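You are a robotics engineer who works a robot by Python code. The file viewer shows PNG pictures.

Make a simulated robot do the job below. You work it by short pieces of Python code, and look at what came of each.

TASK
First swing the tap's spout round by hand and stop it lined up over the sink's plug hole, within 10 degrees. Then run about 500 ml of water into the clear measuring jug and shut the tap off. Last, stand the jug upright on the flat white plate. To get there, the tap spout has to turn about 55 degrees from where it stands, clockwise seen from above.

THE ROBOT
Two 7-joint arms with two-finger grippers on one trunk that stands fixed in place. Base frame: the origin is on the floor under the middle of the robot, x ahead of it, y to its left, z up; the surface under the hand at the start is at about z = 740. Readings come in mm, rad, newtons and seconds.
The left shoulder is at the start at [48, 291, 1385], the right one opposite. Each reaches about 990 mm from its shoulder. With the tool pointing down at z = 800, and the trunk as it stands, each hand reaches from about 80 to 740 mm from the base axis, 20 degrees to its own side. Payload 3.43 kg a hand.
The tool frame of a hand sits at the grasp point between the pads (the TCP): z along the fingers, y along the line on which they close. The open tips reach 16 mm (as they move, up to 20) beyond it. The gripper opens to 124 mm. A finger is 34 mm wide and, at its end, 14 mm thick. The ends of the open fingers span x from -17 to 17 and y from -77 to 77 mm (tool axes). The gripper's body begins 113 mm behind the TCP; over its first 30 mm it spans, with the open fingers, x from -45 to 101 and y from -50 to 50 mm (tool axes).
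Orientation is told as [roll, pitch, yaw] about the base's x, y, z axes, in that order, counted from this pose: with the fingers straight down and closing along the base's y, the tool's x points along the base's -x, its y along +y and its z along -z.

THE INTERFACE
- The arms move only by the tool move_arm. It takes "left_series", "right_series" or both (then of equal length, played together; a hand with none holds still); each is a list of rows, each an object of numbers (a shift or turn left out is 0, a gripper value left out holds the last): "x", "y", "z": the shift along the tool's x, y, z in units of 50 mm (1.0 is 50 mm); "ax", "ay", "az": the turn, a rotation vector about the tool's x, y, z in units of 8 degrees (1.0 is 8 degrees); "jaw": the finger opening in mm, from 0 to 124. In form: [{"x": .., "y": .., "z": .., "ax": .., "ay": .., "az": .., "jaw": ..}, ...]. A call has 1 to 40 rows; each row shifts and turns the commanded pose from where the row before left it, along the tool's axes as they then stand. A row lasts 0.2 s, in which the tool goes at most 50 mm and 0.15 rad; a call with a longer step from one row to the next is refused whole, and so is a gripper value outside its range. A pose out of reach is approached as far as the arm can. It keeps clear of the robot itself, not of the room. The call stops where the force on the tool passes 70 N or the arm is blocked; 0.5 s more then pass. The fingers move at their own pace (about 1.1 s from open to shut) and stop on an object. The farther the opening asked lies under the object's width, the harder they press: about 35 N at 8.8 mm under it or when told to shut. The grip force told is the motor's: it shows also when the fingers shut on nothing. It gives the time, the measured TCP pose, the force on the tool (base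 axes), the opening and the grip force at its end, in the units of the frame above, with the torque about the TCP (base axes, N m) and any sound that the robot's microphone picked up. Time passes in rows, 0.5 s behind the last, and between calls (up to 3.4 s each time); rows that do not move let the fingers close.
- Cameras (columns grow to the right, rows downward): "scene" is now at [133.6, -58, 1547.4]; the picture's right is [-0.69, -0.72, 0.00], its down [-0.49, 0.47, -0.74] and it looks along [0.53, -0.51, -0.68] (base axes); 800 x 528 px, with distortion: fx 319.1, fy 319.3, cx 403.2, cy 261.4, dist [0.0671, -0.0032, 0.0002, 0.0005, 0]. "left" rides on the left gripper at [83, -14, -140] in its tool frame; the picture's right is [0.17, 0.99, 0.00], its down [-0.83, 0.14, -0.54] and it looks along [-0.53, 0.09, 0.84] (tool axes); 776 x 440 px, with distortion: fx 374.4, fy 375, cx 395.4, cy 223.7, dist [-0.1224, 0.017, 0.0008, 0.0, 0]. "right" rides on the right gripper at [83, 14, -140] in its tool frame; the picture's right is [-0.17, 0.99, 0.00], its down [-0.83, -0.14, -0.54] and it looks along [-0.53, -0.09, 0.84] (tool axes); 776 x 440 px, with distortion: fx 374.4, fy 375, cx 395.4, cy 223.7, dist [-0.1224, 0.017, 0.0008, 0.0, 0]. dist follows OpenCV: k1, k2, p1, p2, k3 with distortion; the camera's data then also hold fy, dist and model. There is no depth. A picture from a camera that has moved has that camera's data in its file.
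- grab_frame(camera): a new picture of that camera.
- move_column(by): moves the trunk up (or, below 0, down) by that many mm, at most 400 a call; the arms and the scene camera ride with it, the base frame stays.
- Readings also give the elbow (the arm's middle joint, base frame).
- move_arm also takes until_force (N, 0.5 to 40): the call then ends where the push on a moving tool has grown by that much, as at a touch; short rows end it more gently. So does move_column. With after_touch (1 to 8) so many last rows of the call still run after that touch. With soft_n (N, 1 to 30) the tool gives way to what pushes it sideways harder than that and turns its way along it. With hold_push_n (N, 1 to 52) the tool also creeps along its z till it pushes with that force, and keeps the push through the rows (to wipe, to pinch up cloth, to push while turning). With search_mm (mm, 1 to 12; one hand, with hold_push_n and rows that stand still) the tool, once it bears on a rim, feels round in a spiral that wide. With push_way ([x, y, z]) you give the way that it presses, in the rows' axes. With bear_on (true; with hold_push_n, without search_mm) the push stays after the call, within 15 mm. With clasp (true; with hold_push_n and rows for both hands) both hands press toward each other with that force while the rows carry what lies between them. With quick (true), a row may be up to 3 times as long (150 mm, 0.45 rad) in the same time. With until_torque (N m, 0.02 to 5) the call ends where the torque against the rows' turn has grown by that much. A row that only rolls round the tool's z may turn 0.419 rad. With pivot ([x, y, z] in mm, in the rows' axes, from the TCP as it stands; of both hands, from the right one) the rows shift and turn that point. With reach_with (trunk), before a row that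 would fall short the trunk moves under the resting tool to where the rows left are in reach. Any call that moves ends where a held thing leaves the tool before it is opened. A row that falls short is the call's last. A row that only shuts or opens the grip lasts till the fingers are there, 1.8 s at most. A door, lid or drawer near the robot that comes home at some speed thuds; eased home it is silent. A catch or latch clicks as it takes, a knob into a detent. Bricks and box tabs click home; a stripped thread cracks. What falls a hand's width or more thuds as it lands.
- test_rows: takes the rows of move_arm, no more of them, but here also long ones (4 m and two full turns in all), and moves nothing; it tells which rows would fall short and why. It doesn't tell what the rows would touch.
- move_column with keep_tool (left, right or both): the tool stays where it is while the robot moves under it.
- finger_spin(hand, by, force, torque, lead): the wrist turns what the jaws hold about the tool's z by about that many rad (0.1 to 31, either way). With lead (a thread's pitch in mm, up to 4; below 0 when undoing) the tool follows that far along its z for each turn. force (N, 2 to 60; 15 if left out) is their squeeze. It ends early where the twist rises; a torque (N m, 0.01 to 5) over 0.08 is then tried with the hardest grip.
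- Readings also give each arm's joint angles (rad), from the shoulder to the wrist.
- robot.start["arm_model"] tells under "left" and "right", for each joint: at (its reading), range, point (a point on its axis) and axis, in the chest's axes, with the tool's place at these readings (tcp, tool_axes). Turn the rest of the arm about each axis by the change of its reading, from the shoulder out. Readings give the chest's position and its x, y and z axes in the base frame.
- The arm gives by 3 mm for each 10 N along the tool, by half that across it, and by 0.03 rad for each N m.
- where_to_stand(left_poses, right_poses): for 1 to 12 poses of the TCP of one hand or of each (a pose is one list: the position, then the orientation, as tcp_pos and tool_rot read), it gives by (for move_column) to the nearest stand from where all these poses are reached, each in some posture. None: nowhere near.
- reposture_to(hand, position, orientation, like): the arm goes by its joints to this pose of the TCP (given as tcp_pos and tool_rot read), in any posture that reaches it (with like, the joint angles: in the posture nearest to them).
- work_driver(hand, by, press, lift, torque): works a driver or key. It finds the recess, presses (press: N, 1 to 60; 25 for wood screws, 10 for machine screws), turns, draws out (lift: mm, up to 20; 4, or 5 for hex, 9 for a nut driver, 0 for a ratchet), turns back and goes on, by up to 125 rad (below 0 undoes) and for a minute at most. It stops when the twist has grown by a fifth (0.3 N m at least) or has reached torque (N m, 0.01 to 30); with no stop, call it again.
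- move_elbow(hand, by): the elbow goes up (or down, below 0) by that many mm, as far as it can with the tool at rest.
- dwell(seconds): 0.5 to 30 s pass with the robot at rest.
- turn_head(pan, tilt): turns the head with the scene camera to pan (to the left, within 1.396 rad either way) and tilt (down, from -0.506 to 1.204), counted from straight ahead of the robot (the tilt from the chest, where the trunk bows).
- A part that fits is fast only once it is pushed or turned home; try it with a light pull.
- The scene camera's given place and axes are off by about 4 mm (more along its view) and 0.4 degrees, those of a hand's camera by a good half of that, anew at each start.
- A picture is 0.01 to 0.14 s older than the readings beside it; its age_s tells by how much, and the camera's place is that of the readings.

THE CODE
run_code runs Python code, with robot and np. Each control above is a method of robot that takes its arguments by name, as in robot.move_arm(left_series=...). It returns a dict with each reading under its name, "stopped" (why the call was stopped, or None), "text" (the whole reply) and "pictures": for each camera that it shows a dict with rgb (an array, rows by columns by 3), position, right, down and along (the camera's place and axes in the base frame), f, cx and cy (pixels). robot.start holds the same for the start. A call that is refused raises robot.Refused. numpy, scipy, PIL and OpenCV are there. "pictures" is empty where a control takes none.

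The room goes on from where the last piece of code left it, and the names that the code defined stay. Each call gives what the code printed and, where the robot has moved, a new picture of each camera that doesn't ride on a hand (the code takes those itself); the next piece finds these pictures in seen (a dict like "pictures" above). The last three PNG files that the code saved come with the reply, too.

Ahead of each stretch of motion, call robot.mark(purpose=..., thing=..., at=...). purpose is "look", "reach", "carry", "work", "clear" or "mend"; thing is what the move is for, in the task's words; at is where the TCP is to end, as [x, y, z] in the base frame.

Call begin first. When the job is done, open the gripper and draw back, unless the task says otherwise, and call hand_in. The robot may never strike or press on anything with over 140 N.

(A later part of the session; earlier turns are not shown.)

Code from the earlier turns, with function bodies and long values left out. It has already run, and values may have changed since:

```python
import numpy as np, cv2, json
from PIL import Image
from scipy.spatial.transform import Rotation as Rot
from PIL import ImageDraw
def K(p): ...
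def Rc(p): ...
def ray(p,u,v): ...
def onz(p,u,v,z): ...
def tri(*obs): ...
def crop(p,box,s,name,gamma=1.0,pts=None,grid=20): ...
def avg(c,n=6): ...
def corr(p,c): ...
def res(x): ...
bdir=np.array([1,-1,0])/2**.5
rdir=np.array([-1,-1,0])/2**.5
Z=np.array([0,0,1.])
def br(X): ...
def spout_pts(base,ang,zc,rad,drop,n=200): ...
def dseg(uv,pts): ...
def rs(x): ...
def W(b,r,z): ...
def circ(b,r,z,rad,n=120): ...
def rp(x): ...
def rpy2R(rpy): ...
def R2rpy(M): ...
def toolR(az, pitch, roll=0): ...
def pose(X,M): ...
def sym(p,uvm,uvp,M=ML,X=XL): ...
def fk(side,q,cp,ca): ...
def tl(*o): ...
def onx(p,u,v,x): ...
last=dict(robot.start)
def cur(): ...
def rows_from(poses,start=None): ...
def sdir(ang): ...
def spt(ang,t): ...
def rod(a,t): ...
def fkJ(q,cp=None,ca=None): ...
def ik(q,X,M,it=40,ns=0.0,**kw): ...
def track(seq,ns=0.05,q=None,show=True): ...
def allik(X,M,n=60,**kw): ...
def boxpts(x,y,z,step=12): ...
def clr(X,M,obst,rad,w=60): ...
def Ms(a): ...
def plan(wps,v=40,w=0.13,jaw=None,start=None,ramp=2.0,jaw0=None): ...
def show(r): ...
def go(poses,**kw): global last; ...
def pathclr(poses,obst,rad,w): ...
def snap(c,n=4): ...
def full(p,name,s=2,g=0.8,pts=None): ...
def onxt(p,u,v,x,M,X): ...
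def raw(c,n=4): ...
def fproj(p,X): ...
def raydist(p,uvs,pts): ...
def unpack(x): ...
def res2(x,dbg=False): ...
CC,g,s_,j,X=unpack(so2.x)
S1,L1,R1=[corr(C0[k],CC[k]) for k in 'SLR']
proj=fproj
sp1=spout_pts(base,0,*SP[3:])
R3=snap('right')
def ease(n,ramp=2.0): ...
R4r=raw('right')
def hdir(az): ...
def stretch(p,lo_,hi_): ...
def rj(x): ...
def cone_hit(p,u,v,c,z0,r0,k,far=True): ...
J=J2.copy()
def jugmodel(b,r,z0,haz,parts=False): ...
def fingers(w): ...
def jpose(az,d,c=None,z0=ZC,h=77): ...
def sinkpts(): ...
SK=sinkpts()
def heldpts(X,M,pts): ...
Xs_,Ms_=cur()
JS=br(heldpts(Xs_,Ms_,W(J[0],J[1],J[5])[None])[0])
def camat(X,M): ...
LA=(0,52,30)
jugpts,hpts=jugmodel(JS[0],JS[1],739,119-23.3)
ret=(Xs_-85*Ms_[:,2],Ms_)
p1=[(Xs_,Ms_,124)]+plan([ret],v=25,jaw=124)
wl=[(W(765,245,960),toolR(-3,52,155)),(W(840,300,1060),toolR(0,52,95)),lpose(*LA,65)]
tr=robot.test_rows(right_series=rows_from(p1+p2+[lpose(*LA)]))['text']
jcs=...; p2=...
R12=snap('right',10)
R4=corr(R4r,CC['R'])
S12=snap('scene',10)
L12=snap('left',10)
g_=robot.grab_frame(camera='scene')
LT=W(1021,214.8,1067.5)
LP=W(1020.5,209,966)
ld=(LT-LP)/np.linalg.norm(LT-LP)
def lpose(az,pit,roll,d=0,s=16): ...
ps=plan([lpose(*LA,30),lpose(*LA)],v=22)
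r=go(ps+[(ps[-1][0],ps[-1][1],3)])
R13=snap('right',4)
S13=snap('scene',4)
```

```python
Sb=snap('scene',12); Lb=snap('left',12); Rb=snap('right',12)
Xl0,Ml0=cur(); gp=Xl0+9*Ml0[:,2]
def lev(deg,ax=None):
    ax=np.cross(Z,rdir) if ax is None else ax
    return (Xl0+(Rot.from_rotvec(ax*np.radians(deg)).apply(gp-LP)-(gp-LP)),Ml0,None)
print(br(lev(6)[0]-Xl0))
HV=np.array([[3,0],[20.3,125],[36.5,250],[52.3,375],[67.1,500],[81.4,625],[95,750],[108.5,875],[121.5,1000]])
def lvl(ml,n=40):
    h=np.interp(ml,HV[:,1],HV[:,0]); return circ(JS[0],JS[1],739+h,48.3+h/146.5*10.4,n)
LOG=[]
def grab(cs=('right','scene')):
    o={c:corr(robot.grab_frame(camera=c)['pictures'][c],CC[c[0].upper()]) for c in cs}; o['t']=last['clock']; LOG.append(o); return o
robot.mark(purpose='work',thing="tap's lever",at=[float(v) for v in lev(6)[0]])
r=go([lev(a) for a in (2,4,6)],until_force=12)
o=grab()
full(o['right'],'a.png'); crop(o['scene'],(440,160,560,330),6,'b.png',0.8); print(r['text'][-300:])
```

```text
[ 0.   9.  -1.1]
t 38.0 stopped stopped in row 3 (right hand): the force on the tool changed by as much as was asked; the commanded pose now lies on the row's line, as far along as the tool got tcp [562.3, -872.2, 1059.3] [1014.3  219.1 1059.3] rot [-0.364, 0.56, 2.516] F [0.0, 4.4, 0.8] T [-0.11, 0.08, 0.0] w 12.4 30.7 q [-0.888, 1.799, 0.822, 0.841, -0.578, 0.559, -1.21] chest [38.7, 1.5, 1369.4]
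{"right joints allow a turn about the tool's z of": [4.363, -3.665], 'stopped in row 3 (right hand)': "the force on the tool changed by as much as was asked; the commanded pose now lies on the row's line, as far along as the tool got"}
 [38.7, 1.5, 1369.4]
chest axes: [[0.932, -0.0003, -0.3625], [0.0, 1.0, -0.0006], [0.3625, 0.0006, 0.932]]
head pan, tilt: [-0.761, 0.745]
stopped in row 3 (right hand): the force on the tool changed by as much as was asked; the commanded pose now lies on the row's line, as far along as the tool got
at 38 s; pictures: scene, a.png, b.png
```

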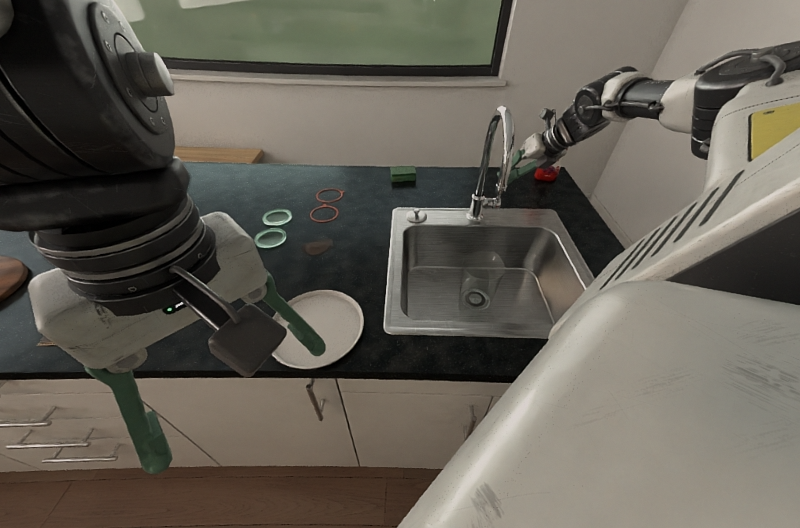

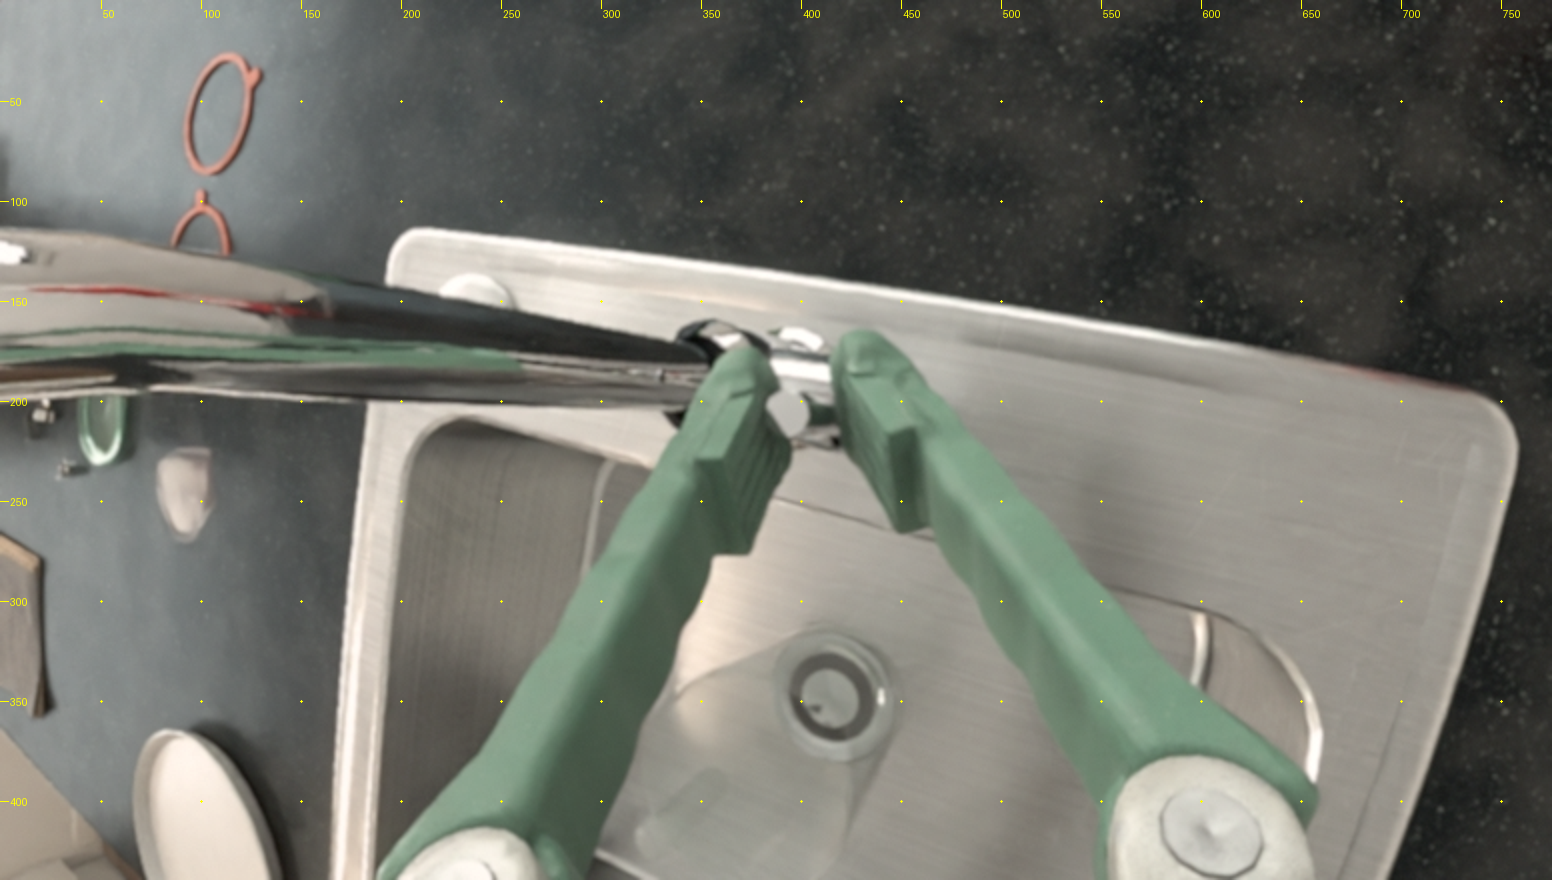

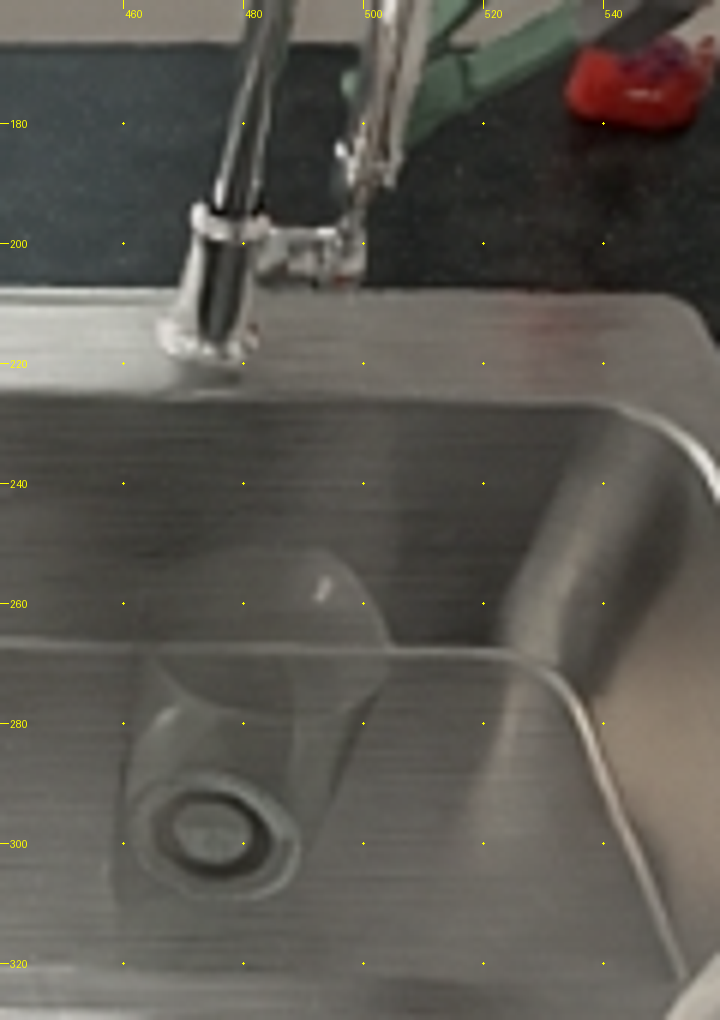

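```python
Xl0,Ml0=cur(); axf=np.cross(Z,-bdir)
def levf(deg):
    Rr=Rot.from_rotvec(axf*np.radians(deg)); return (LP+Rr.apply(Xl0-LP),Rr.as_matrix()@Ml0,None)
def levang():
    a=Xl0-LP;b=cur()[0]-LP; return np.degrees(np.arctan2(-b@bdir,b[2])-np.arctan2(-a@bdir,a[2]))
print(robot.test_rows(right_series=rows_from([levf(a) for a in (5,10,20,30)]))['text'],pathclr([levf(a) for a in (5,10,20,30)],sp1,11,12))
robot.mark(purpose='work',thing="tap's lever",at=[float(v) for v in levf(9)[0]])
r=go([levf(a) for a in (2,4.5,7,9)],until_force=12); print(levang())
o=grab()
full(o['right'],'a.png'); crop(o['scene'],(440,160,560,330),6,'b.png',0.8); print(r['text'][-200:])
```

```text
every row is in reach [68 32]
t 39.4 stopped None tcp [555.8, -867.1, 1057.6] [1006.1  220.1 1057.6] rot [-0.325, 0.723, 2.53] F [6.1, -2.9, 1.6] T [-0.33, 0.14, -0.09] w 12.4 29.4 q [-0.803, 1.618, 0.853, 1.129, -0.494, 0.274, -1.285] chest [40.6, -0.4, 1369.9]
{"right joints allow a turn about the tool's z of": [4.189, -1.745]}
5.133763060499758
745]
trunk travel left (down, up): [-512.0, 79.0]
chest position: [40.6, -0.4, 1369.9]
chest axes: [[0.9318, 0.0, -0.363], [0.0, 1.0, 0.0001], [0.363, -0.0001, 0.9318]]
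head pan, tilt: [-0.761, 0.745]
at 41 s; pictures: scene, a.png, b.png
```

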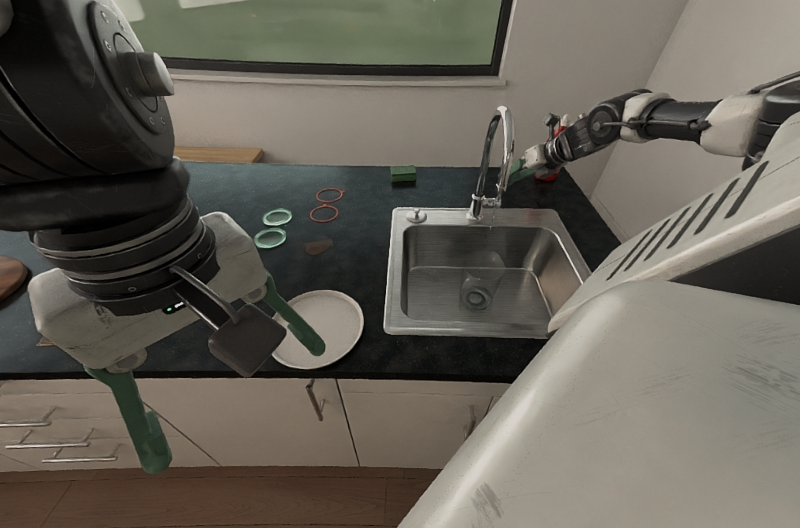

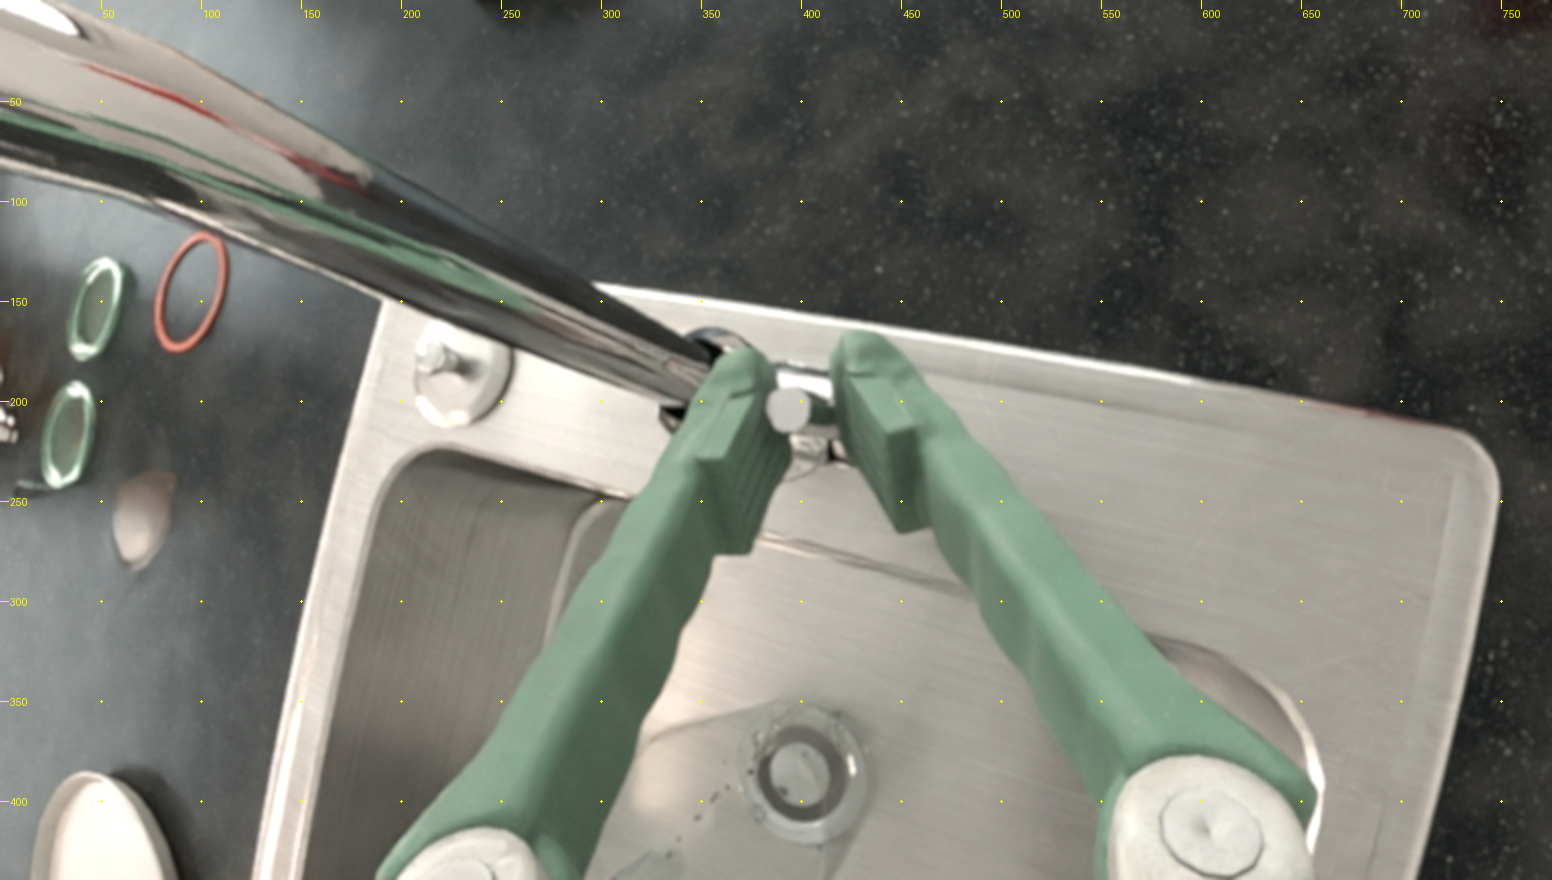

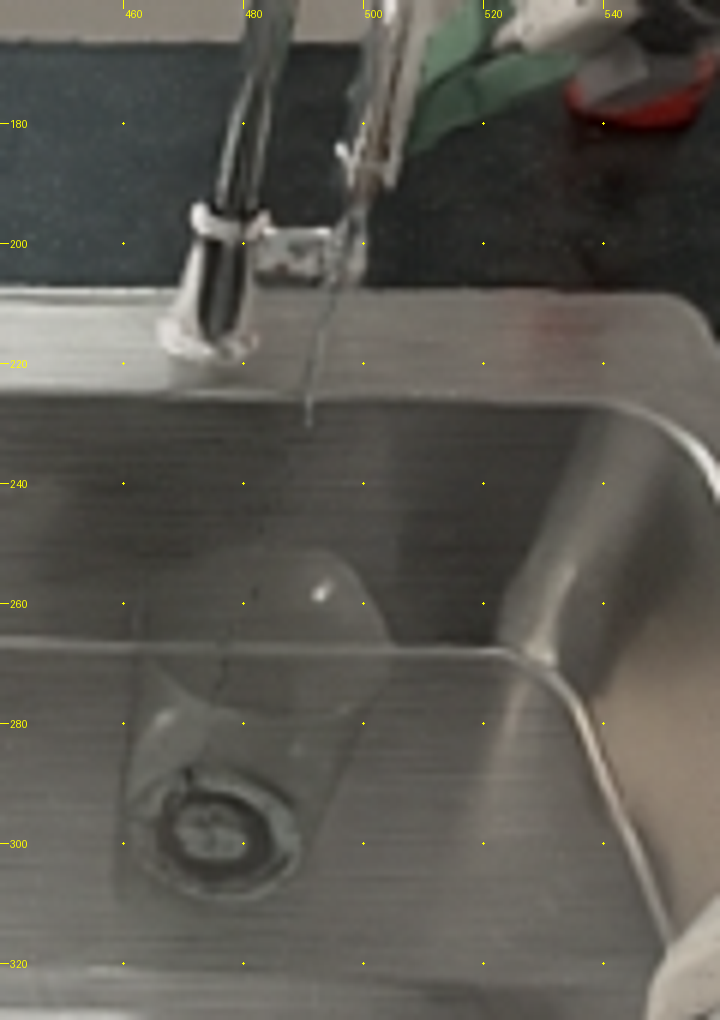

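```python
o0=LOG[-1]
for z in [885,830,780,742]:
    a=[br(onz(o0['scene'],*uv,z)) for uv in [(491,228),(476.3,269),(471,289)]]; b=[br(onz(o0['right'],*uv,z)) for uv in [(338,428),(348,408),(356,400),(372,380)]]
    print(z,np.array(a)[:,:2].tolist(),np.array(b)[:,:2].tolist())
r=robot.dwell(seconds=0.5); last.update(r); show(r); print(levang())
o=grab(('right','scene','left'))
vert=np.array([W(829,152,z) for z in np.linspace(740,1110,12)])
crop(stretch(o['right'],70,220),(300,320,460,440),8,'a.png',1,pts=proj(o['right'],vert)); crop(stretch(o['scene'],30,180),(440,180,540,325),8,'b.png',1,pts=proj(o['scene'],vert)); crop(stretch(o['left'],40,220),(0,30,100,150),7,'c.png',1,pts=proj(o['left'],vert))
```

```text
885 [[992.6, 205.8], [799.5, 130.0], [722.9, 104.7]] [[806.0, 138.6], [828.8, 143.7], [839.3, 149.7], [863.3, 160.3]]
830 [[1066.2, 229.4], [856.3, 147.0], [773.1, 119.5]] [[774.6, 115.6], [801.3, 121.5], [813.6, 128.5], [841.6, 140.9]]
780 [[1133.1, 250.8], [908.0, 162.5], [818.7, 132.9]] [[746.2, 94.7], [776.3, 101.4], [790.2, 109.2], [821.9, 123.3]]
742 [[1184.0, 267.1], [947.2, 174.2], [853.4, 143.1]] [[724.5, 78.7], [757.3, 86.0], [772.4, 94.6], [806.9, 109.9]]
t 45.0 stopped None tcp [555.5, -866.8, 1057.5] [1005.7  220.1 1057.5] rot [-0.326, 0.726, 2.53] F [5.2, -2.3, 0.9] T [-0.31, 0.07, 0.05] w 12.4 29.3 q [-0.803, 1.618, 0.853, 1.129, -0.494, 0.278, -1.286] chest [40.3, -0.4, 1369.9]
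{'left_mean force': [0.12, -0.16, 0.05], 'right_mean force': [5.65, -2.11, 1.6]}
5.402439682299081
at 47 s; pictures: scene, a.png, b.png, c.png
```

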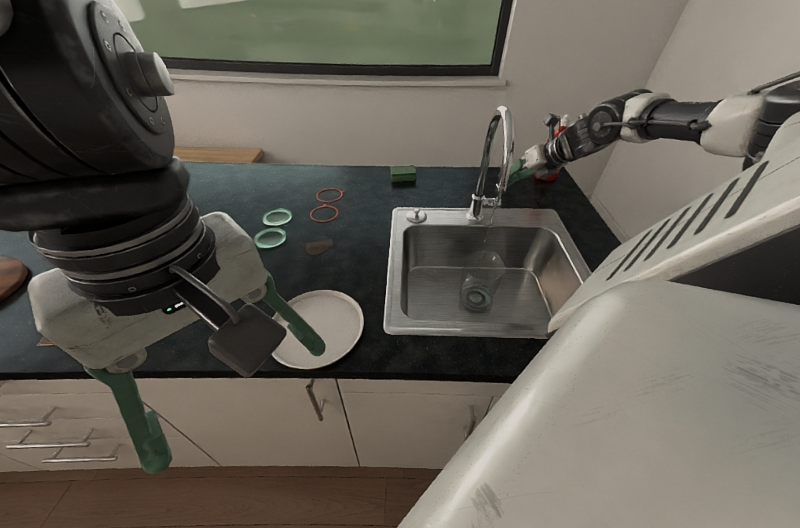

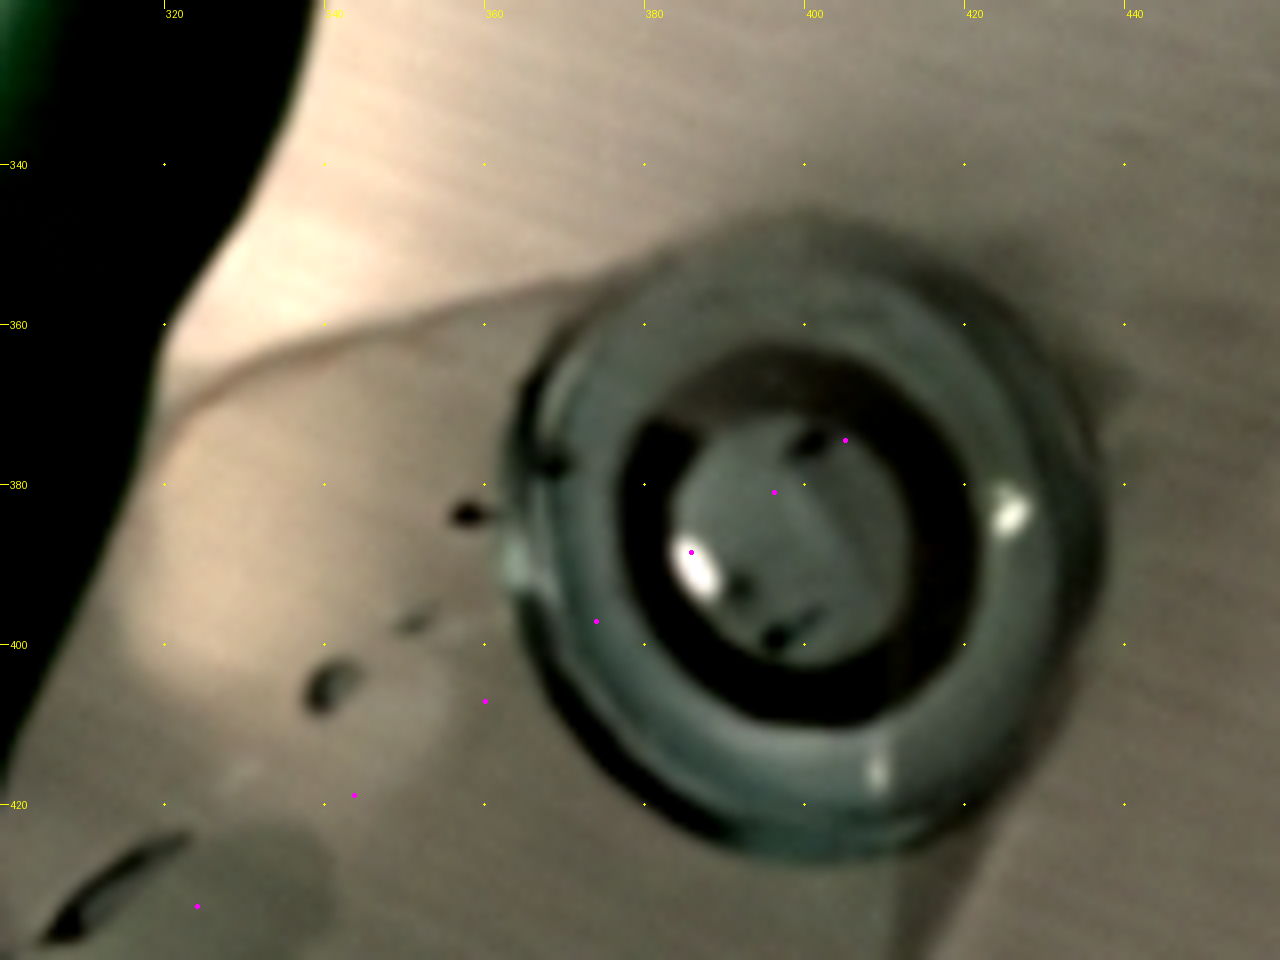

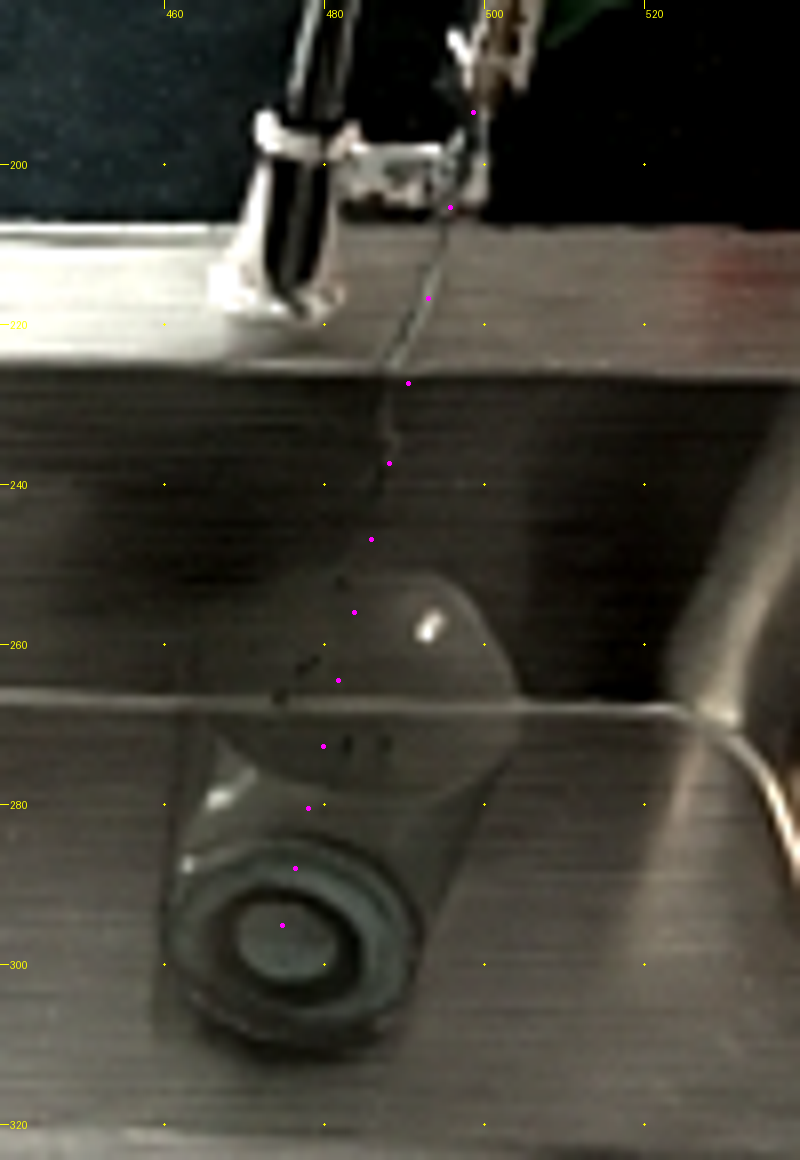

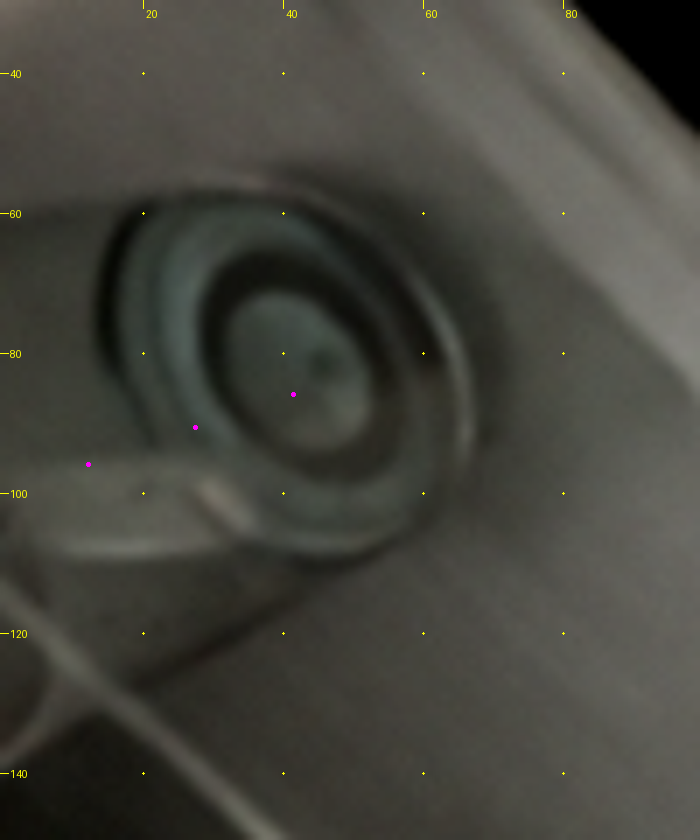

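```python
from scipy.ndimage import map_coordinates
def unwrap(p,off,az0,half,hs,c=None):
    c=W(JS[0],JS[1],739) if c is None else c
    a=np.radians(az0+np.linspace(-half,half,int(half)+1)); H,A=np.meshgrid(hs,a,indexing='ij'); rr=48.3+H/146.5*10.4
    X=np.stack([c[0]+rr*np.cos(A),c[1]+rr*np.sin(A),c[2]+H],-1).reshape(-1,3); uv=proj(p,X)+off
    return np.stack([map_coordinates(p['rgb'][...,k].astype(float),[uv[:,1],uv[:,0]],order=1) for k in range(3)],-1).reshape(H.shape+(3,))
def faraz(p):
    d=W(JS[0],JS[1],0)-p['position']; return np.degrees(np.arctan2(d[1],d[0]))
hs=np.arange(155,-10,-0.25)
def sheet(cam,logs,name,off=(0,0),lo_=30,hi_=200):
    ims=[np.repeat(stretch(unwrap(o[cam],np.array(off),faraz(o[cam]),70,hs),lo_,hi_),2,1) for o in logs if cam in o]
    im=Image.fromarray(np.hstack(ims)); d=ImageDraw.Draw(im)
    for i,o in enumerate([o for o in logs if cam in o]):
        d.text((i*142+40,2),str(o['t']),fill='cyan')
        for h in range(0,151,10):
            y=(155-h)*4; d.line([i*142,y,i*142+6,y],fill='yellow'); d.text((i*142+8,y-5),str(h),fill='yellow')
    im.resize((int(im.width*1.5),int(im.height*1.5))).save(name)
r=robot.dwell(seconds=0.5); last.update(r); print(r['clock'],levang())
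o=grab(('right','scene','left'))
sheet('right',LOG,'a.png',(-3,0),70,220); sheet('scene',LOG,'b.png',(0,0),30,140)
crop(stretch(o['right'],70,220),(300,320,460,440),6,'c.png',1,pts=proj(o['right'],np.vstack([lvl(0,20),lvl(500,30),jcs[:40]])))
```

```text
51.2 5.574961726654935
at 53 s; pictures: scene, a.png, b.png, c.png
```

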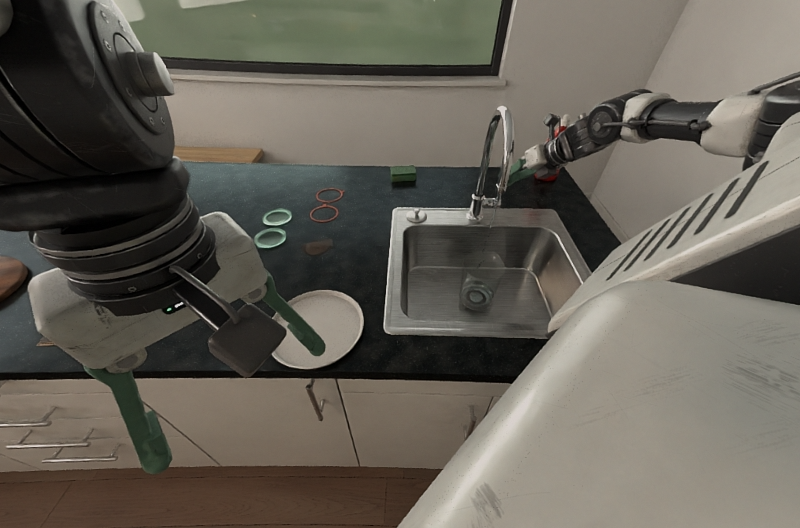

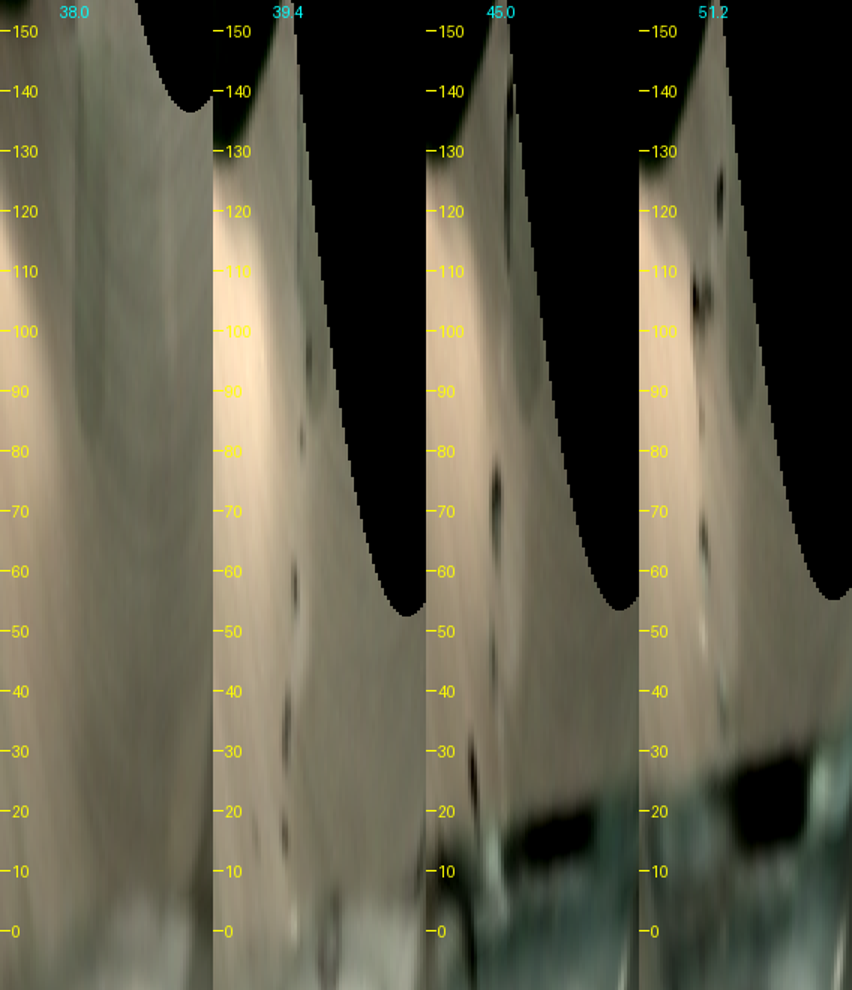

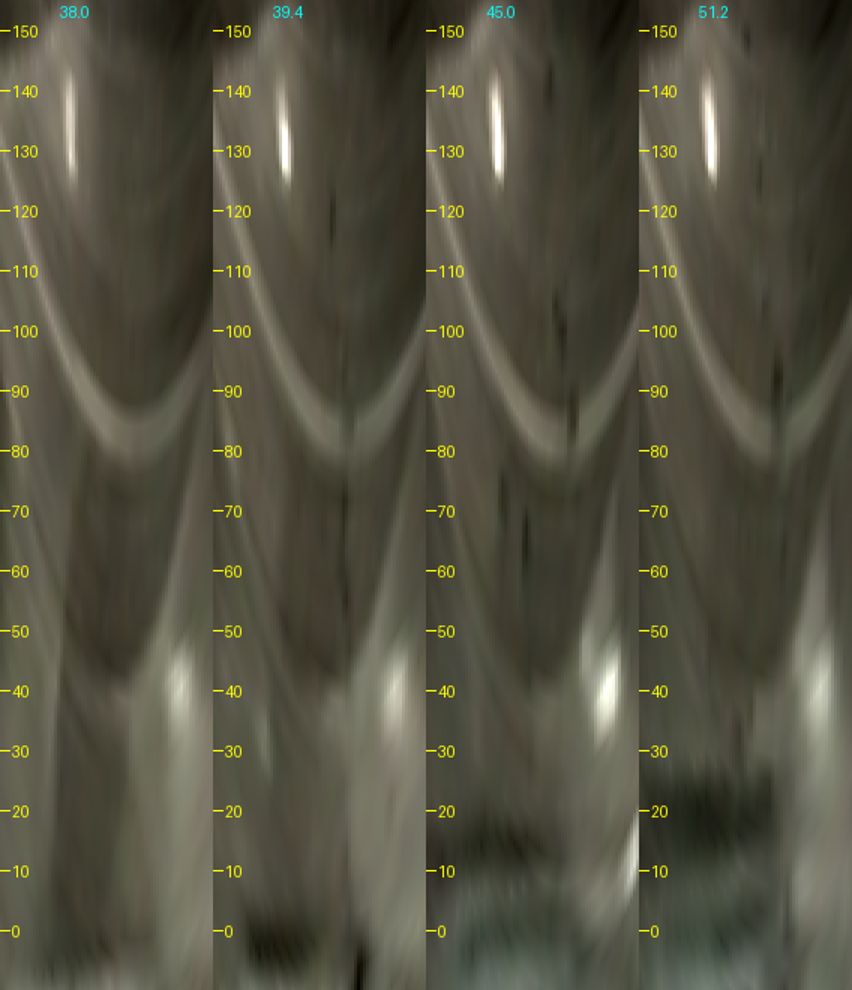

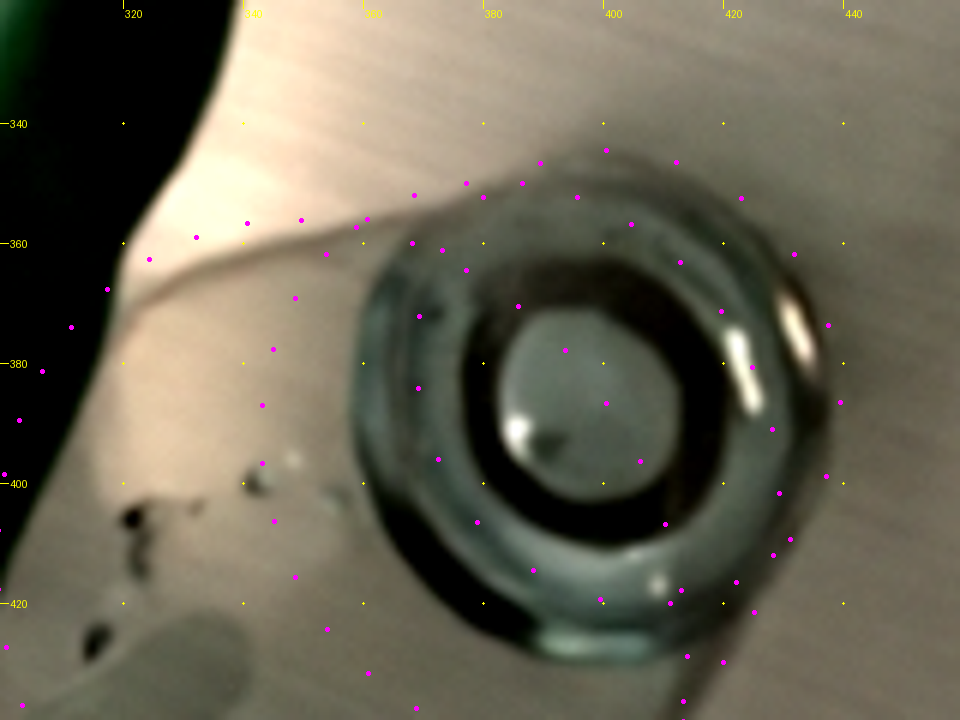

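```python
while last['clock']<64:
    r=robot.dwell(seconds=1.5); last.update(r); print(r['clock'],levang())
    o=grab(('right','scene'))
offR=np.array([398.5,386.5])-proj(LOG[3]['right'],W(817,151,739.5))[0]; print(offR)
sheet('right',LOG[1:],'a.png',(-2,2.3),70,220); sheet('scene',LOG[1:],'b.png',(0,0),30,140)
crop(stretch(o['right'],70,220),(300,320,460,440),6,'c.png',1,pts=proj(o['right'],np.vstack([lvl(0,20),lvl(500,30),jcs[:40]]))+[-2,2.3])
```

```text
58.3 6.145548782820703
61.1 6.231173033891038
63.9 6.284702596148713
66.8 6.370346588420483
[-3.334  4.159]
at 68 s; pictures: scene, a.png, b.png, c.png
```

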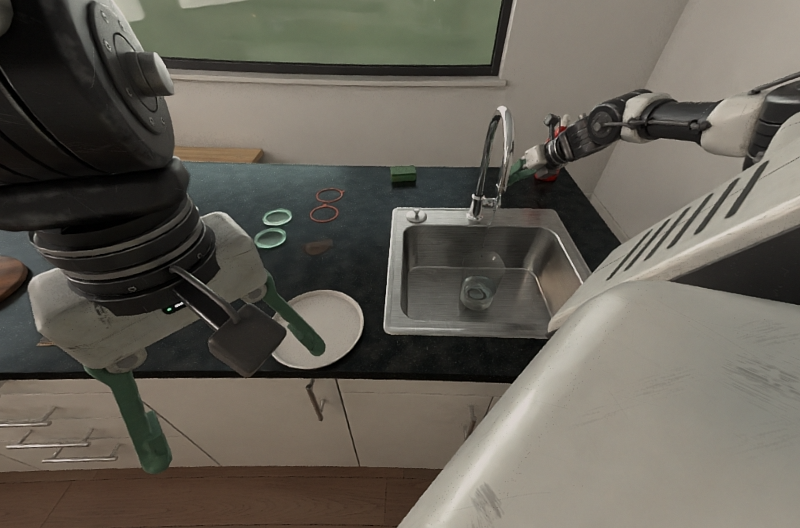

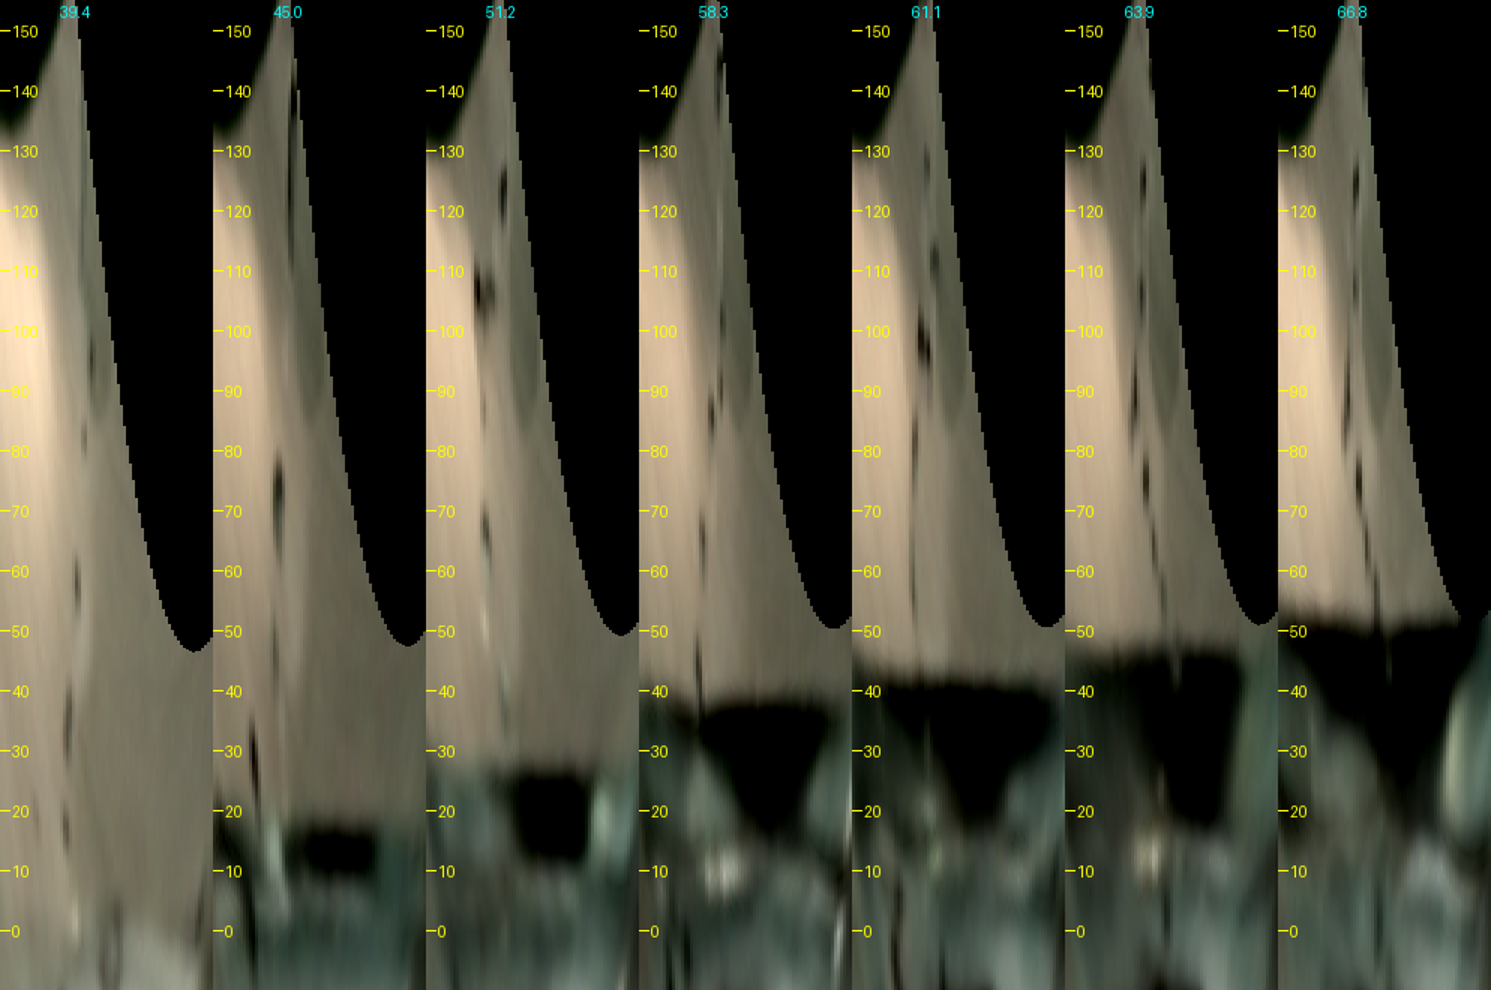

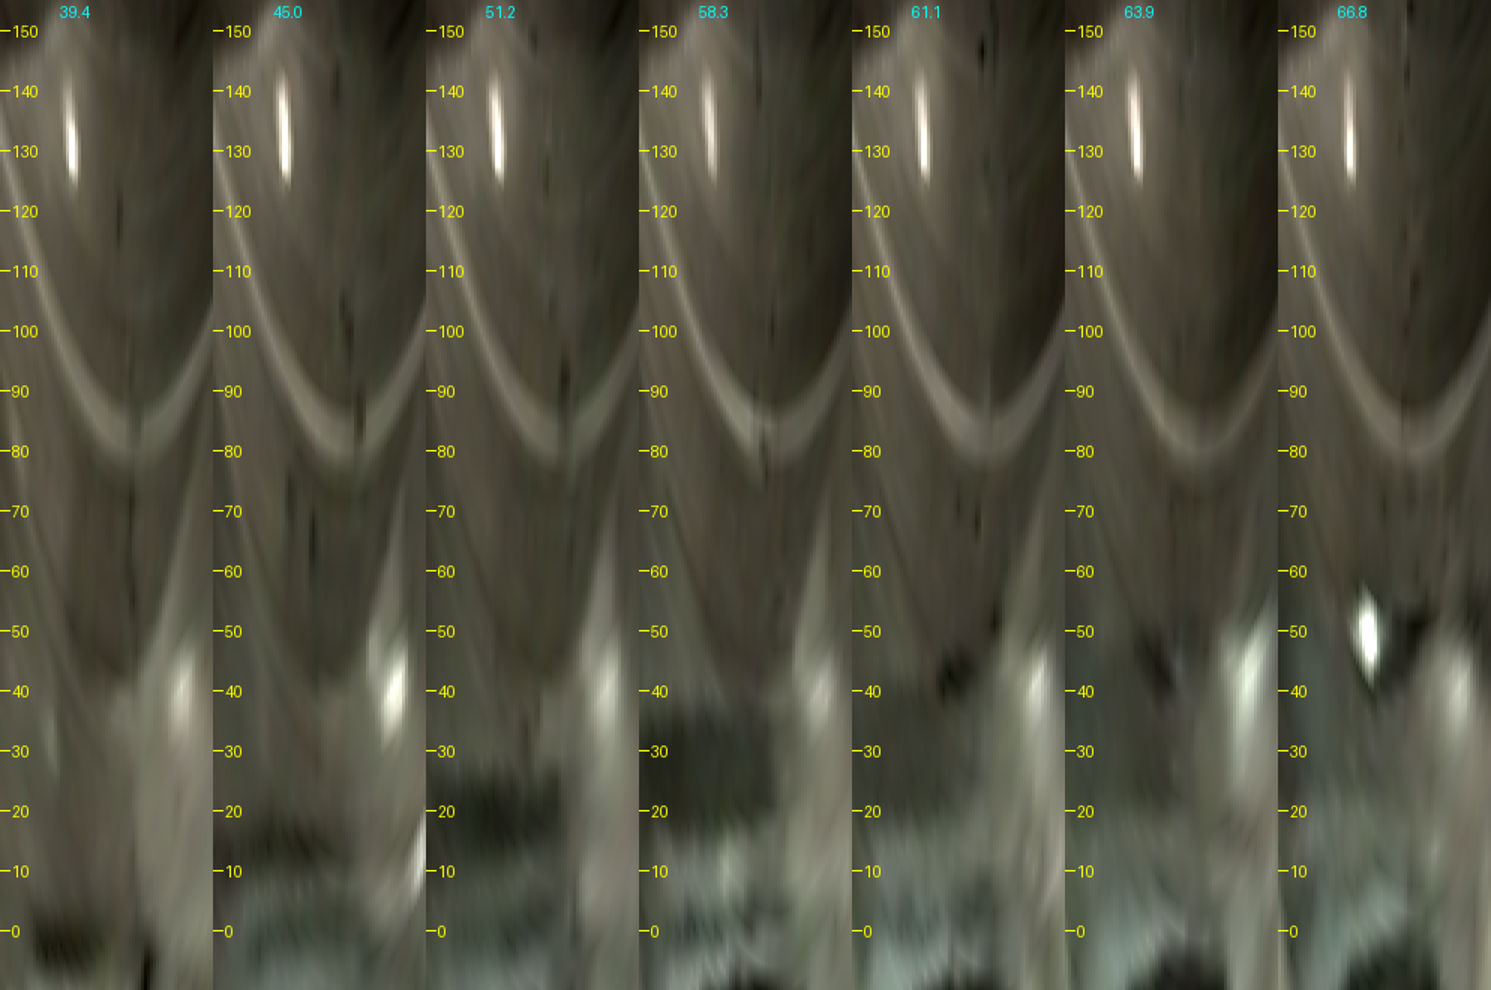

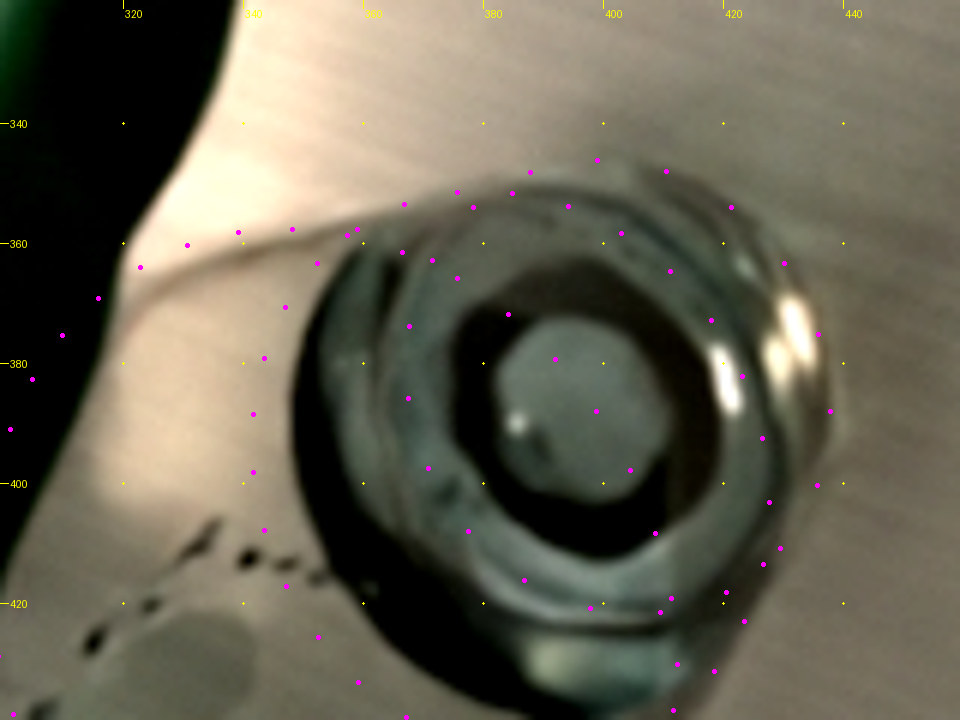

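```python
from scipy.ndimage import gaussian_filter1d
def edge(p,pred):
    hh=np.arange(pred-14,pred+14,0.25); a=unwrap(p,np.array([-2,2.3]),faraz(p),70,hh).mean(-1)[:,4:30]
    g=gaussian_filter1d(np.median(a,1),5,order=1); m=np.abs(hh-pred)<7; return hh[m][g[m].argmax()]
def vol(h): h=h-3.3; return np.interp(h,HV[:,0],HV[:,1])
close=[levf(a) for a in (6,3,0)]+[(Xl0+bdir*d,Ml0,None) for d in (4,8,11.5)]
rows=rows_from(close,start=levf(9)[:2])
est=[]
while True:
    r=robot.dwell(seconds=0.5); last.update(r); o=grab(('right',)); tt=r['clock']
    h=edge(o['right'],51+1.57*(tt-66.8)); est.append(tt+0.3+(500-vol(h))/13.1); print(tt,h,round(vol(h)),round(est[-1],1),round(levang(),2))
    tc=np.clip(np.median(est)-0.9,76.8,80.2)
    if tc-tt<3.2: break
w_=tc-tt-1.15
if w_>=0.4: r=robot.dwell(seconds=float(max(0.5,w_))); print(r['clock'])
robot.mark(purpose='work',thing="tap's lever",at=[float(v) for v in Xl0])
r=robot.move_arm(right_series=rows,until_force=20); last.update(r); show(r); print(levang())
o=grab(('right','scene'))
print([ (q['t'],edge(q['right'],min(70,51+1.53*(q['t']-66.8)))) for q in LOG[2:]])
full(o['right'],'a.png'); crop(o['scene'],(440,160,560,330),6,'b.png',0.8); sheet('right',LOG[-5:],'c.png',(-2,2.3),40,220)
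```

```text
72.5 62.199000000000005 431 78.1 6.46
73.9 64.89700000000002 454 77.7 6.46
76.8
t 78.9 stopped stopped in row 6 (right hand): the force on the tool changed by as much as was asked; the commanded pose now lies on the row's line, as far along as the tool got tcp [563.6, -873.7, 1059.3] [1016.3  219.3 1059.3] rot [-0.356, 0.548, 2.521] F [-3.7, 3.0, 3.7] T [-0.18, 0.11, 0.08] w 12.4 29.9 q [-0.88, 1.819, 0.789, 0.826, -0.574, 0.572, -1.194] chest [38.4, 0.8, 1369.4]
{"right joints allow a turn about the tool's z of": [4.363, -3.665], 'stopped in row 6 (right hand)': "the force on the tool changed by as much as was asked; the commanded pose now lies on the row's line, as far along as the tool got"}
-1.212101161844815
[(45.0, np.float64(15.896)), (51.2, np.float64(28.38200000000001)), (58.3, np.float64(38.495)), (61.1, np.float64(42.52900000000001)), (63.9, np.float64(46.563)), (66.8, np.float64(52.0)), (72.5, np.float64(61.971000000000004)), (73.9, np.float64(64.86300000000001)), (78.9, np.float64(69.513))]
at 79 s; pictures: scene, a.png, b.png, c.png
```

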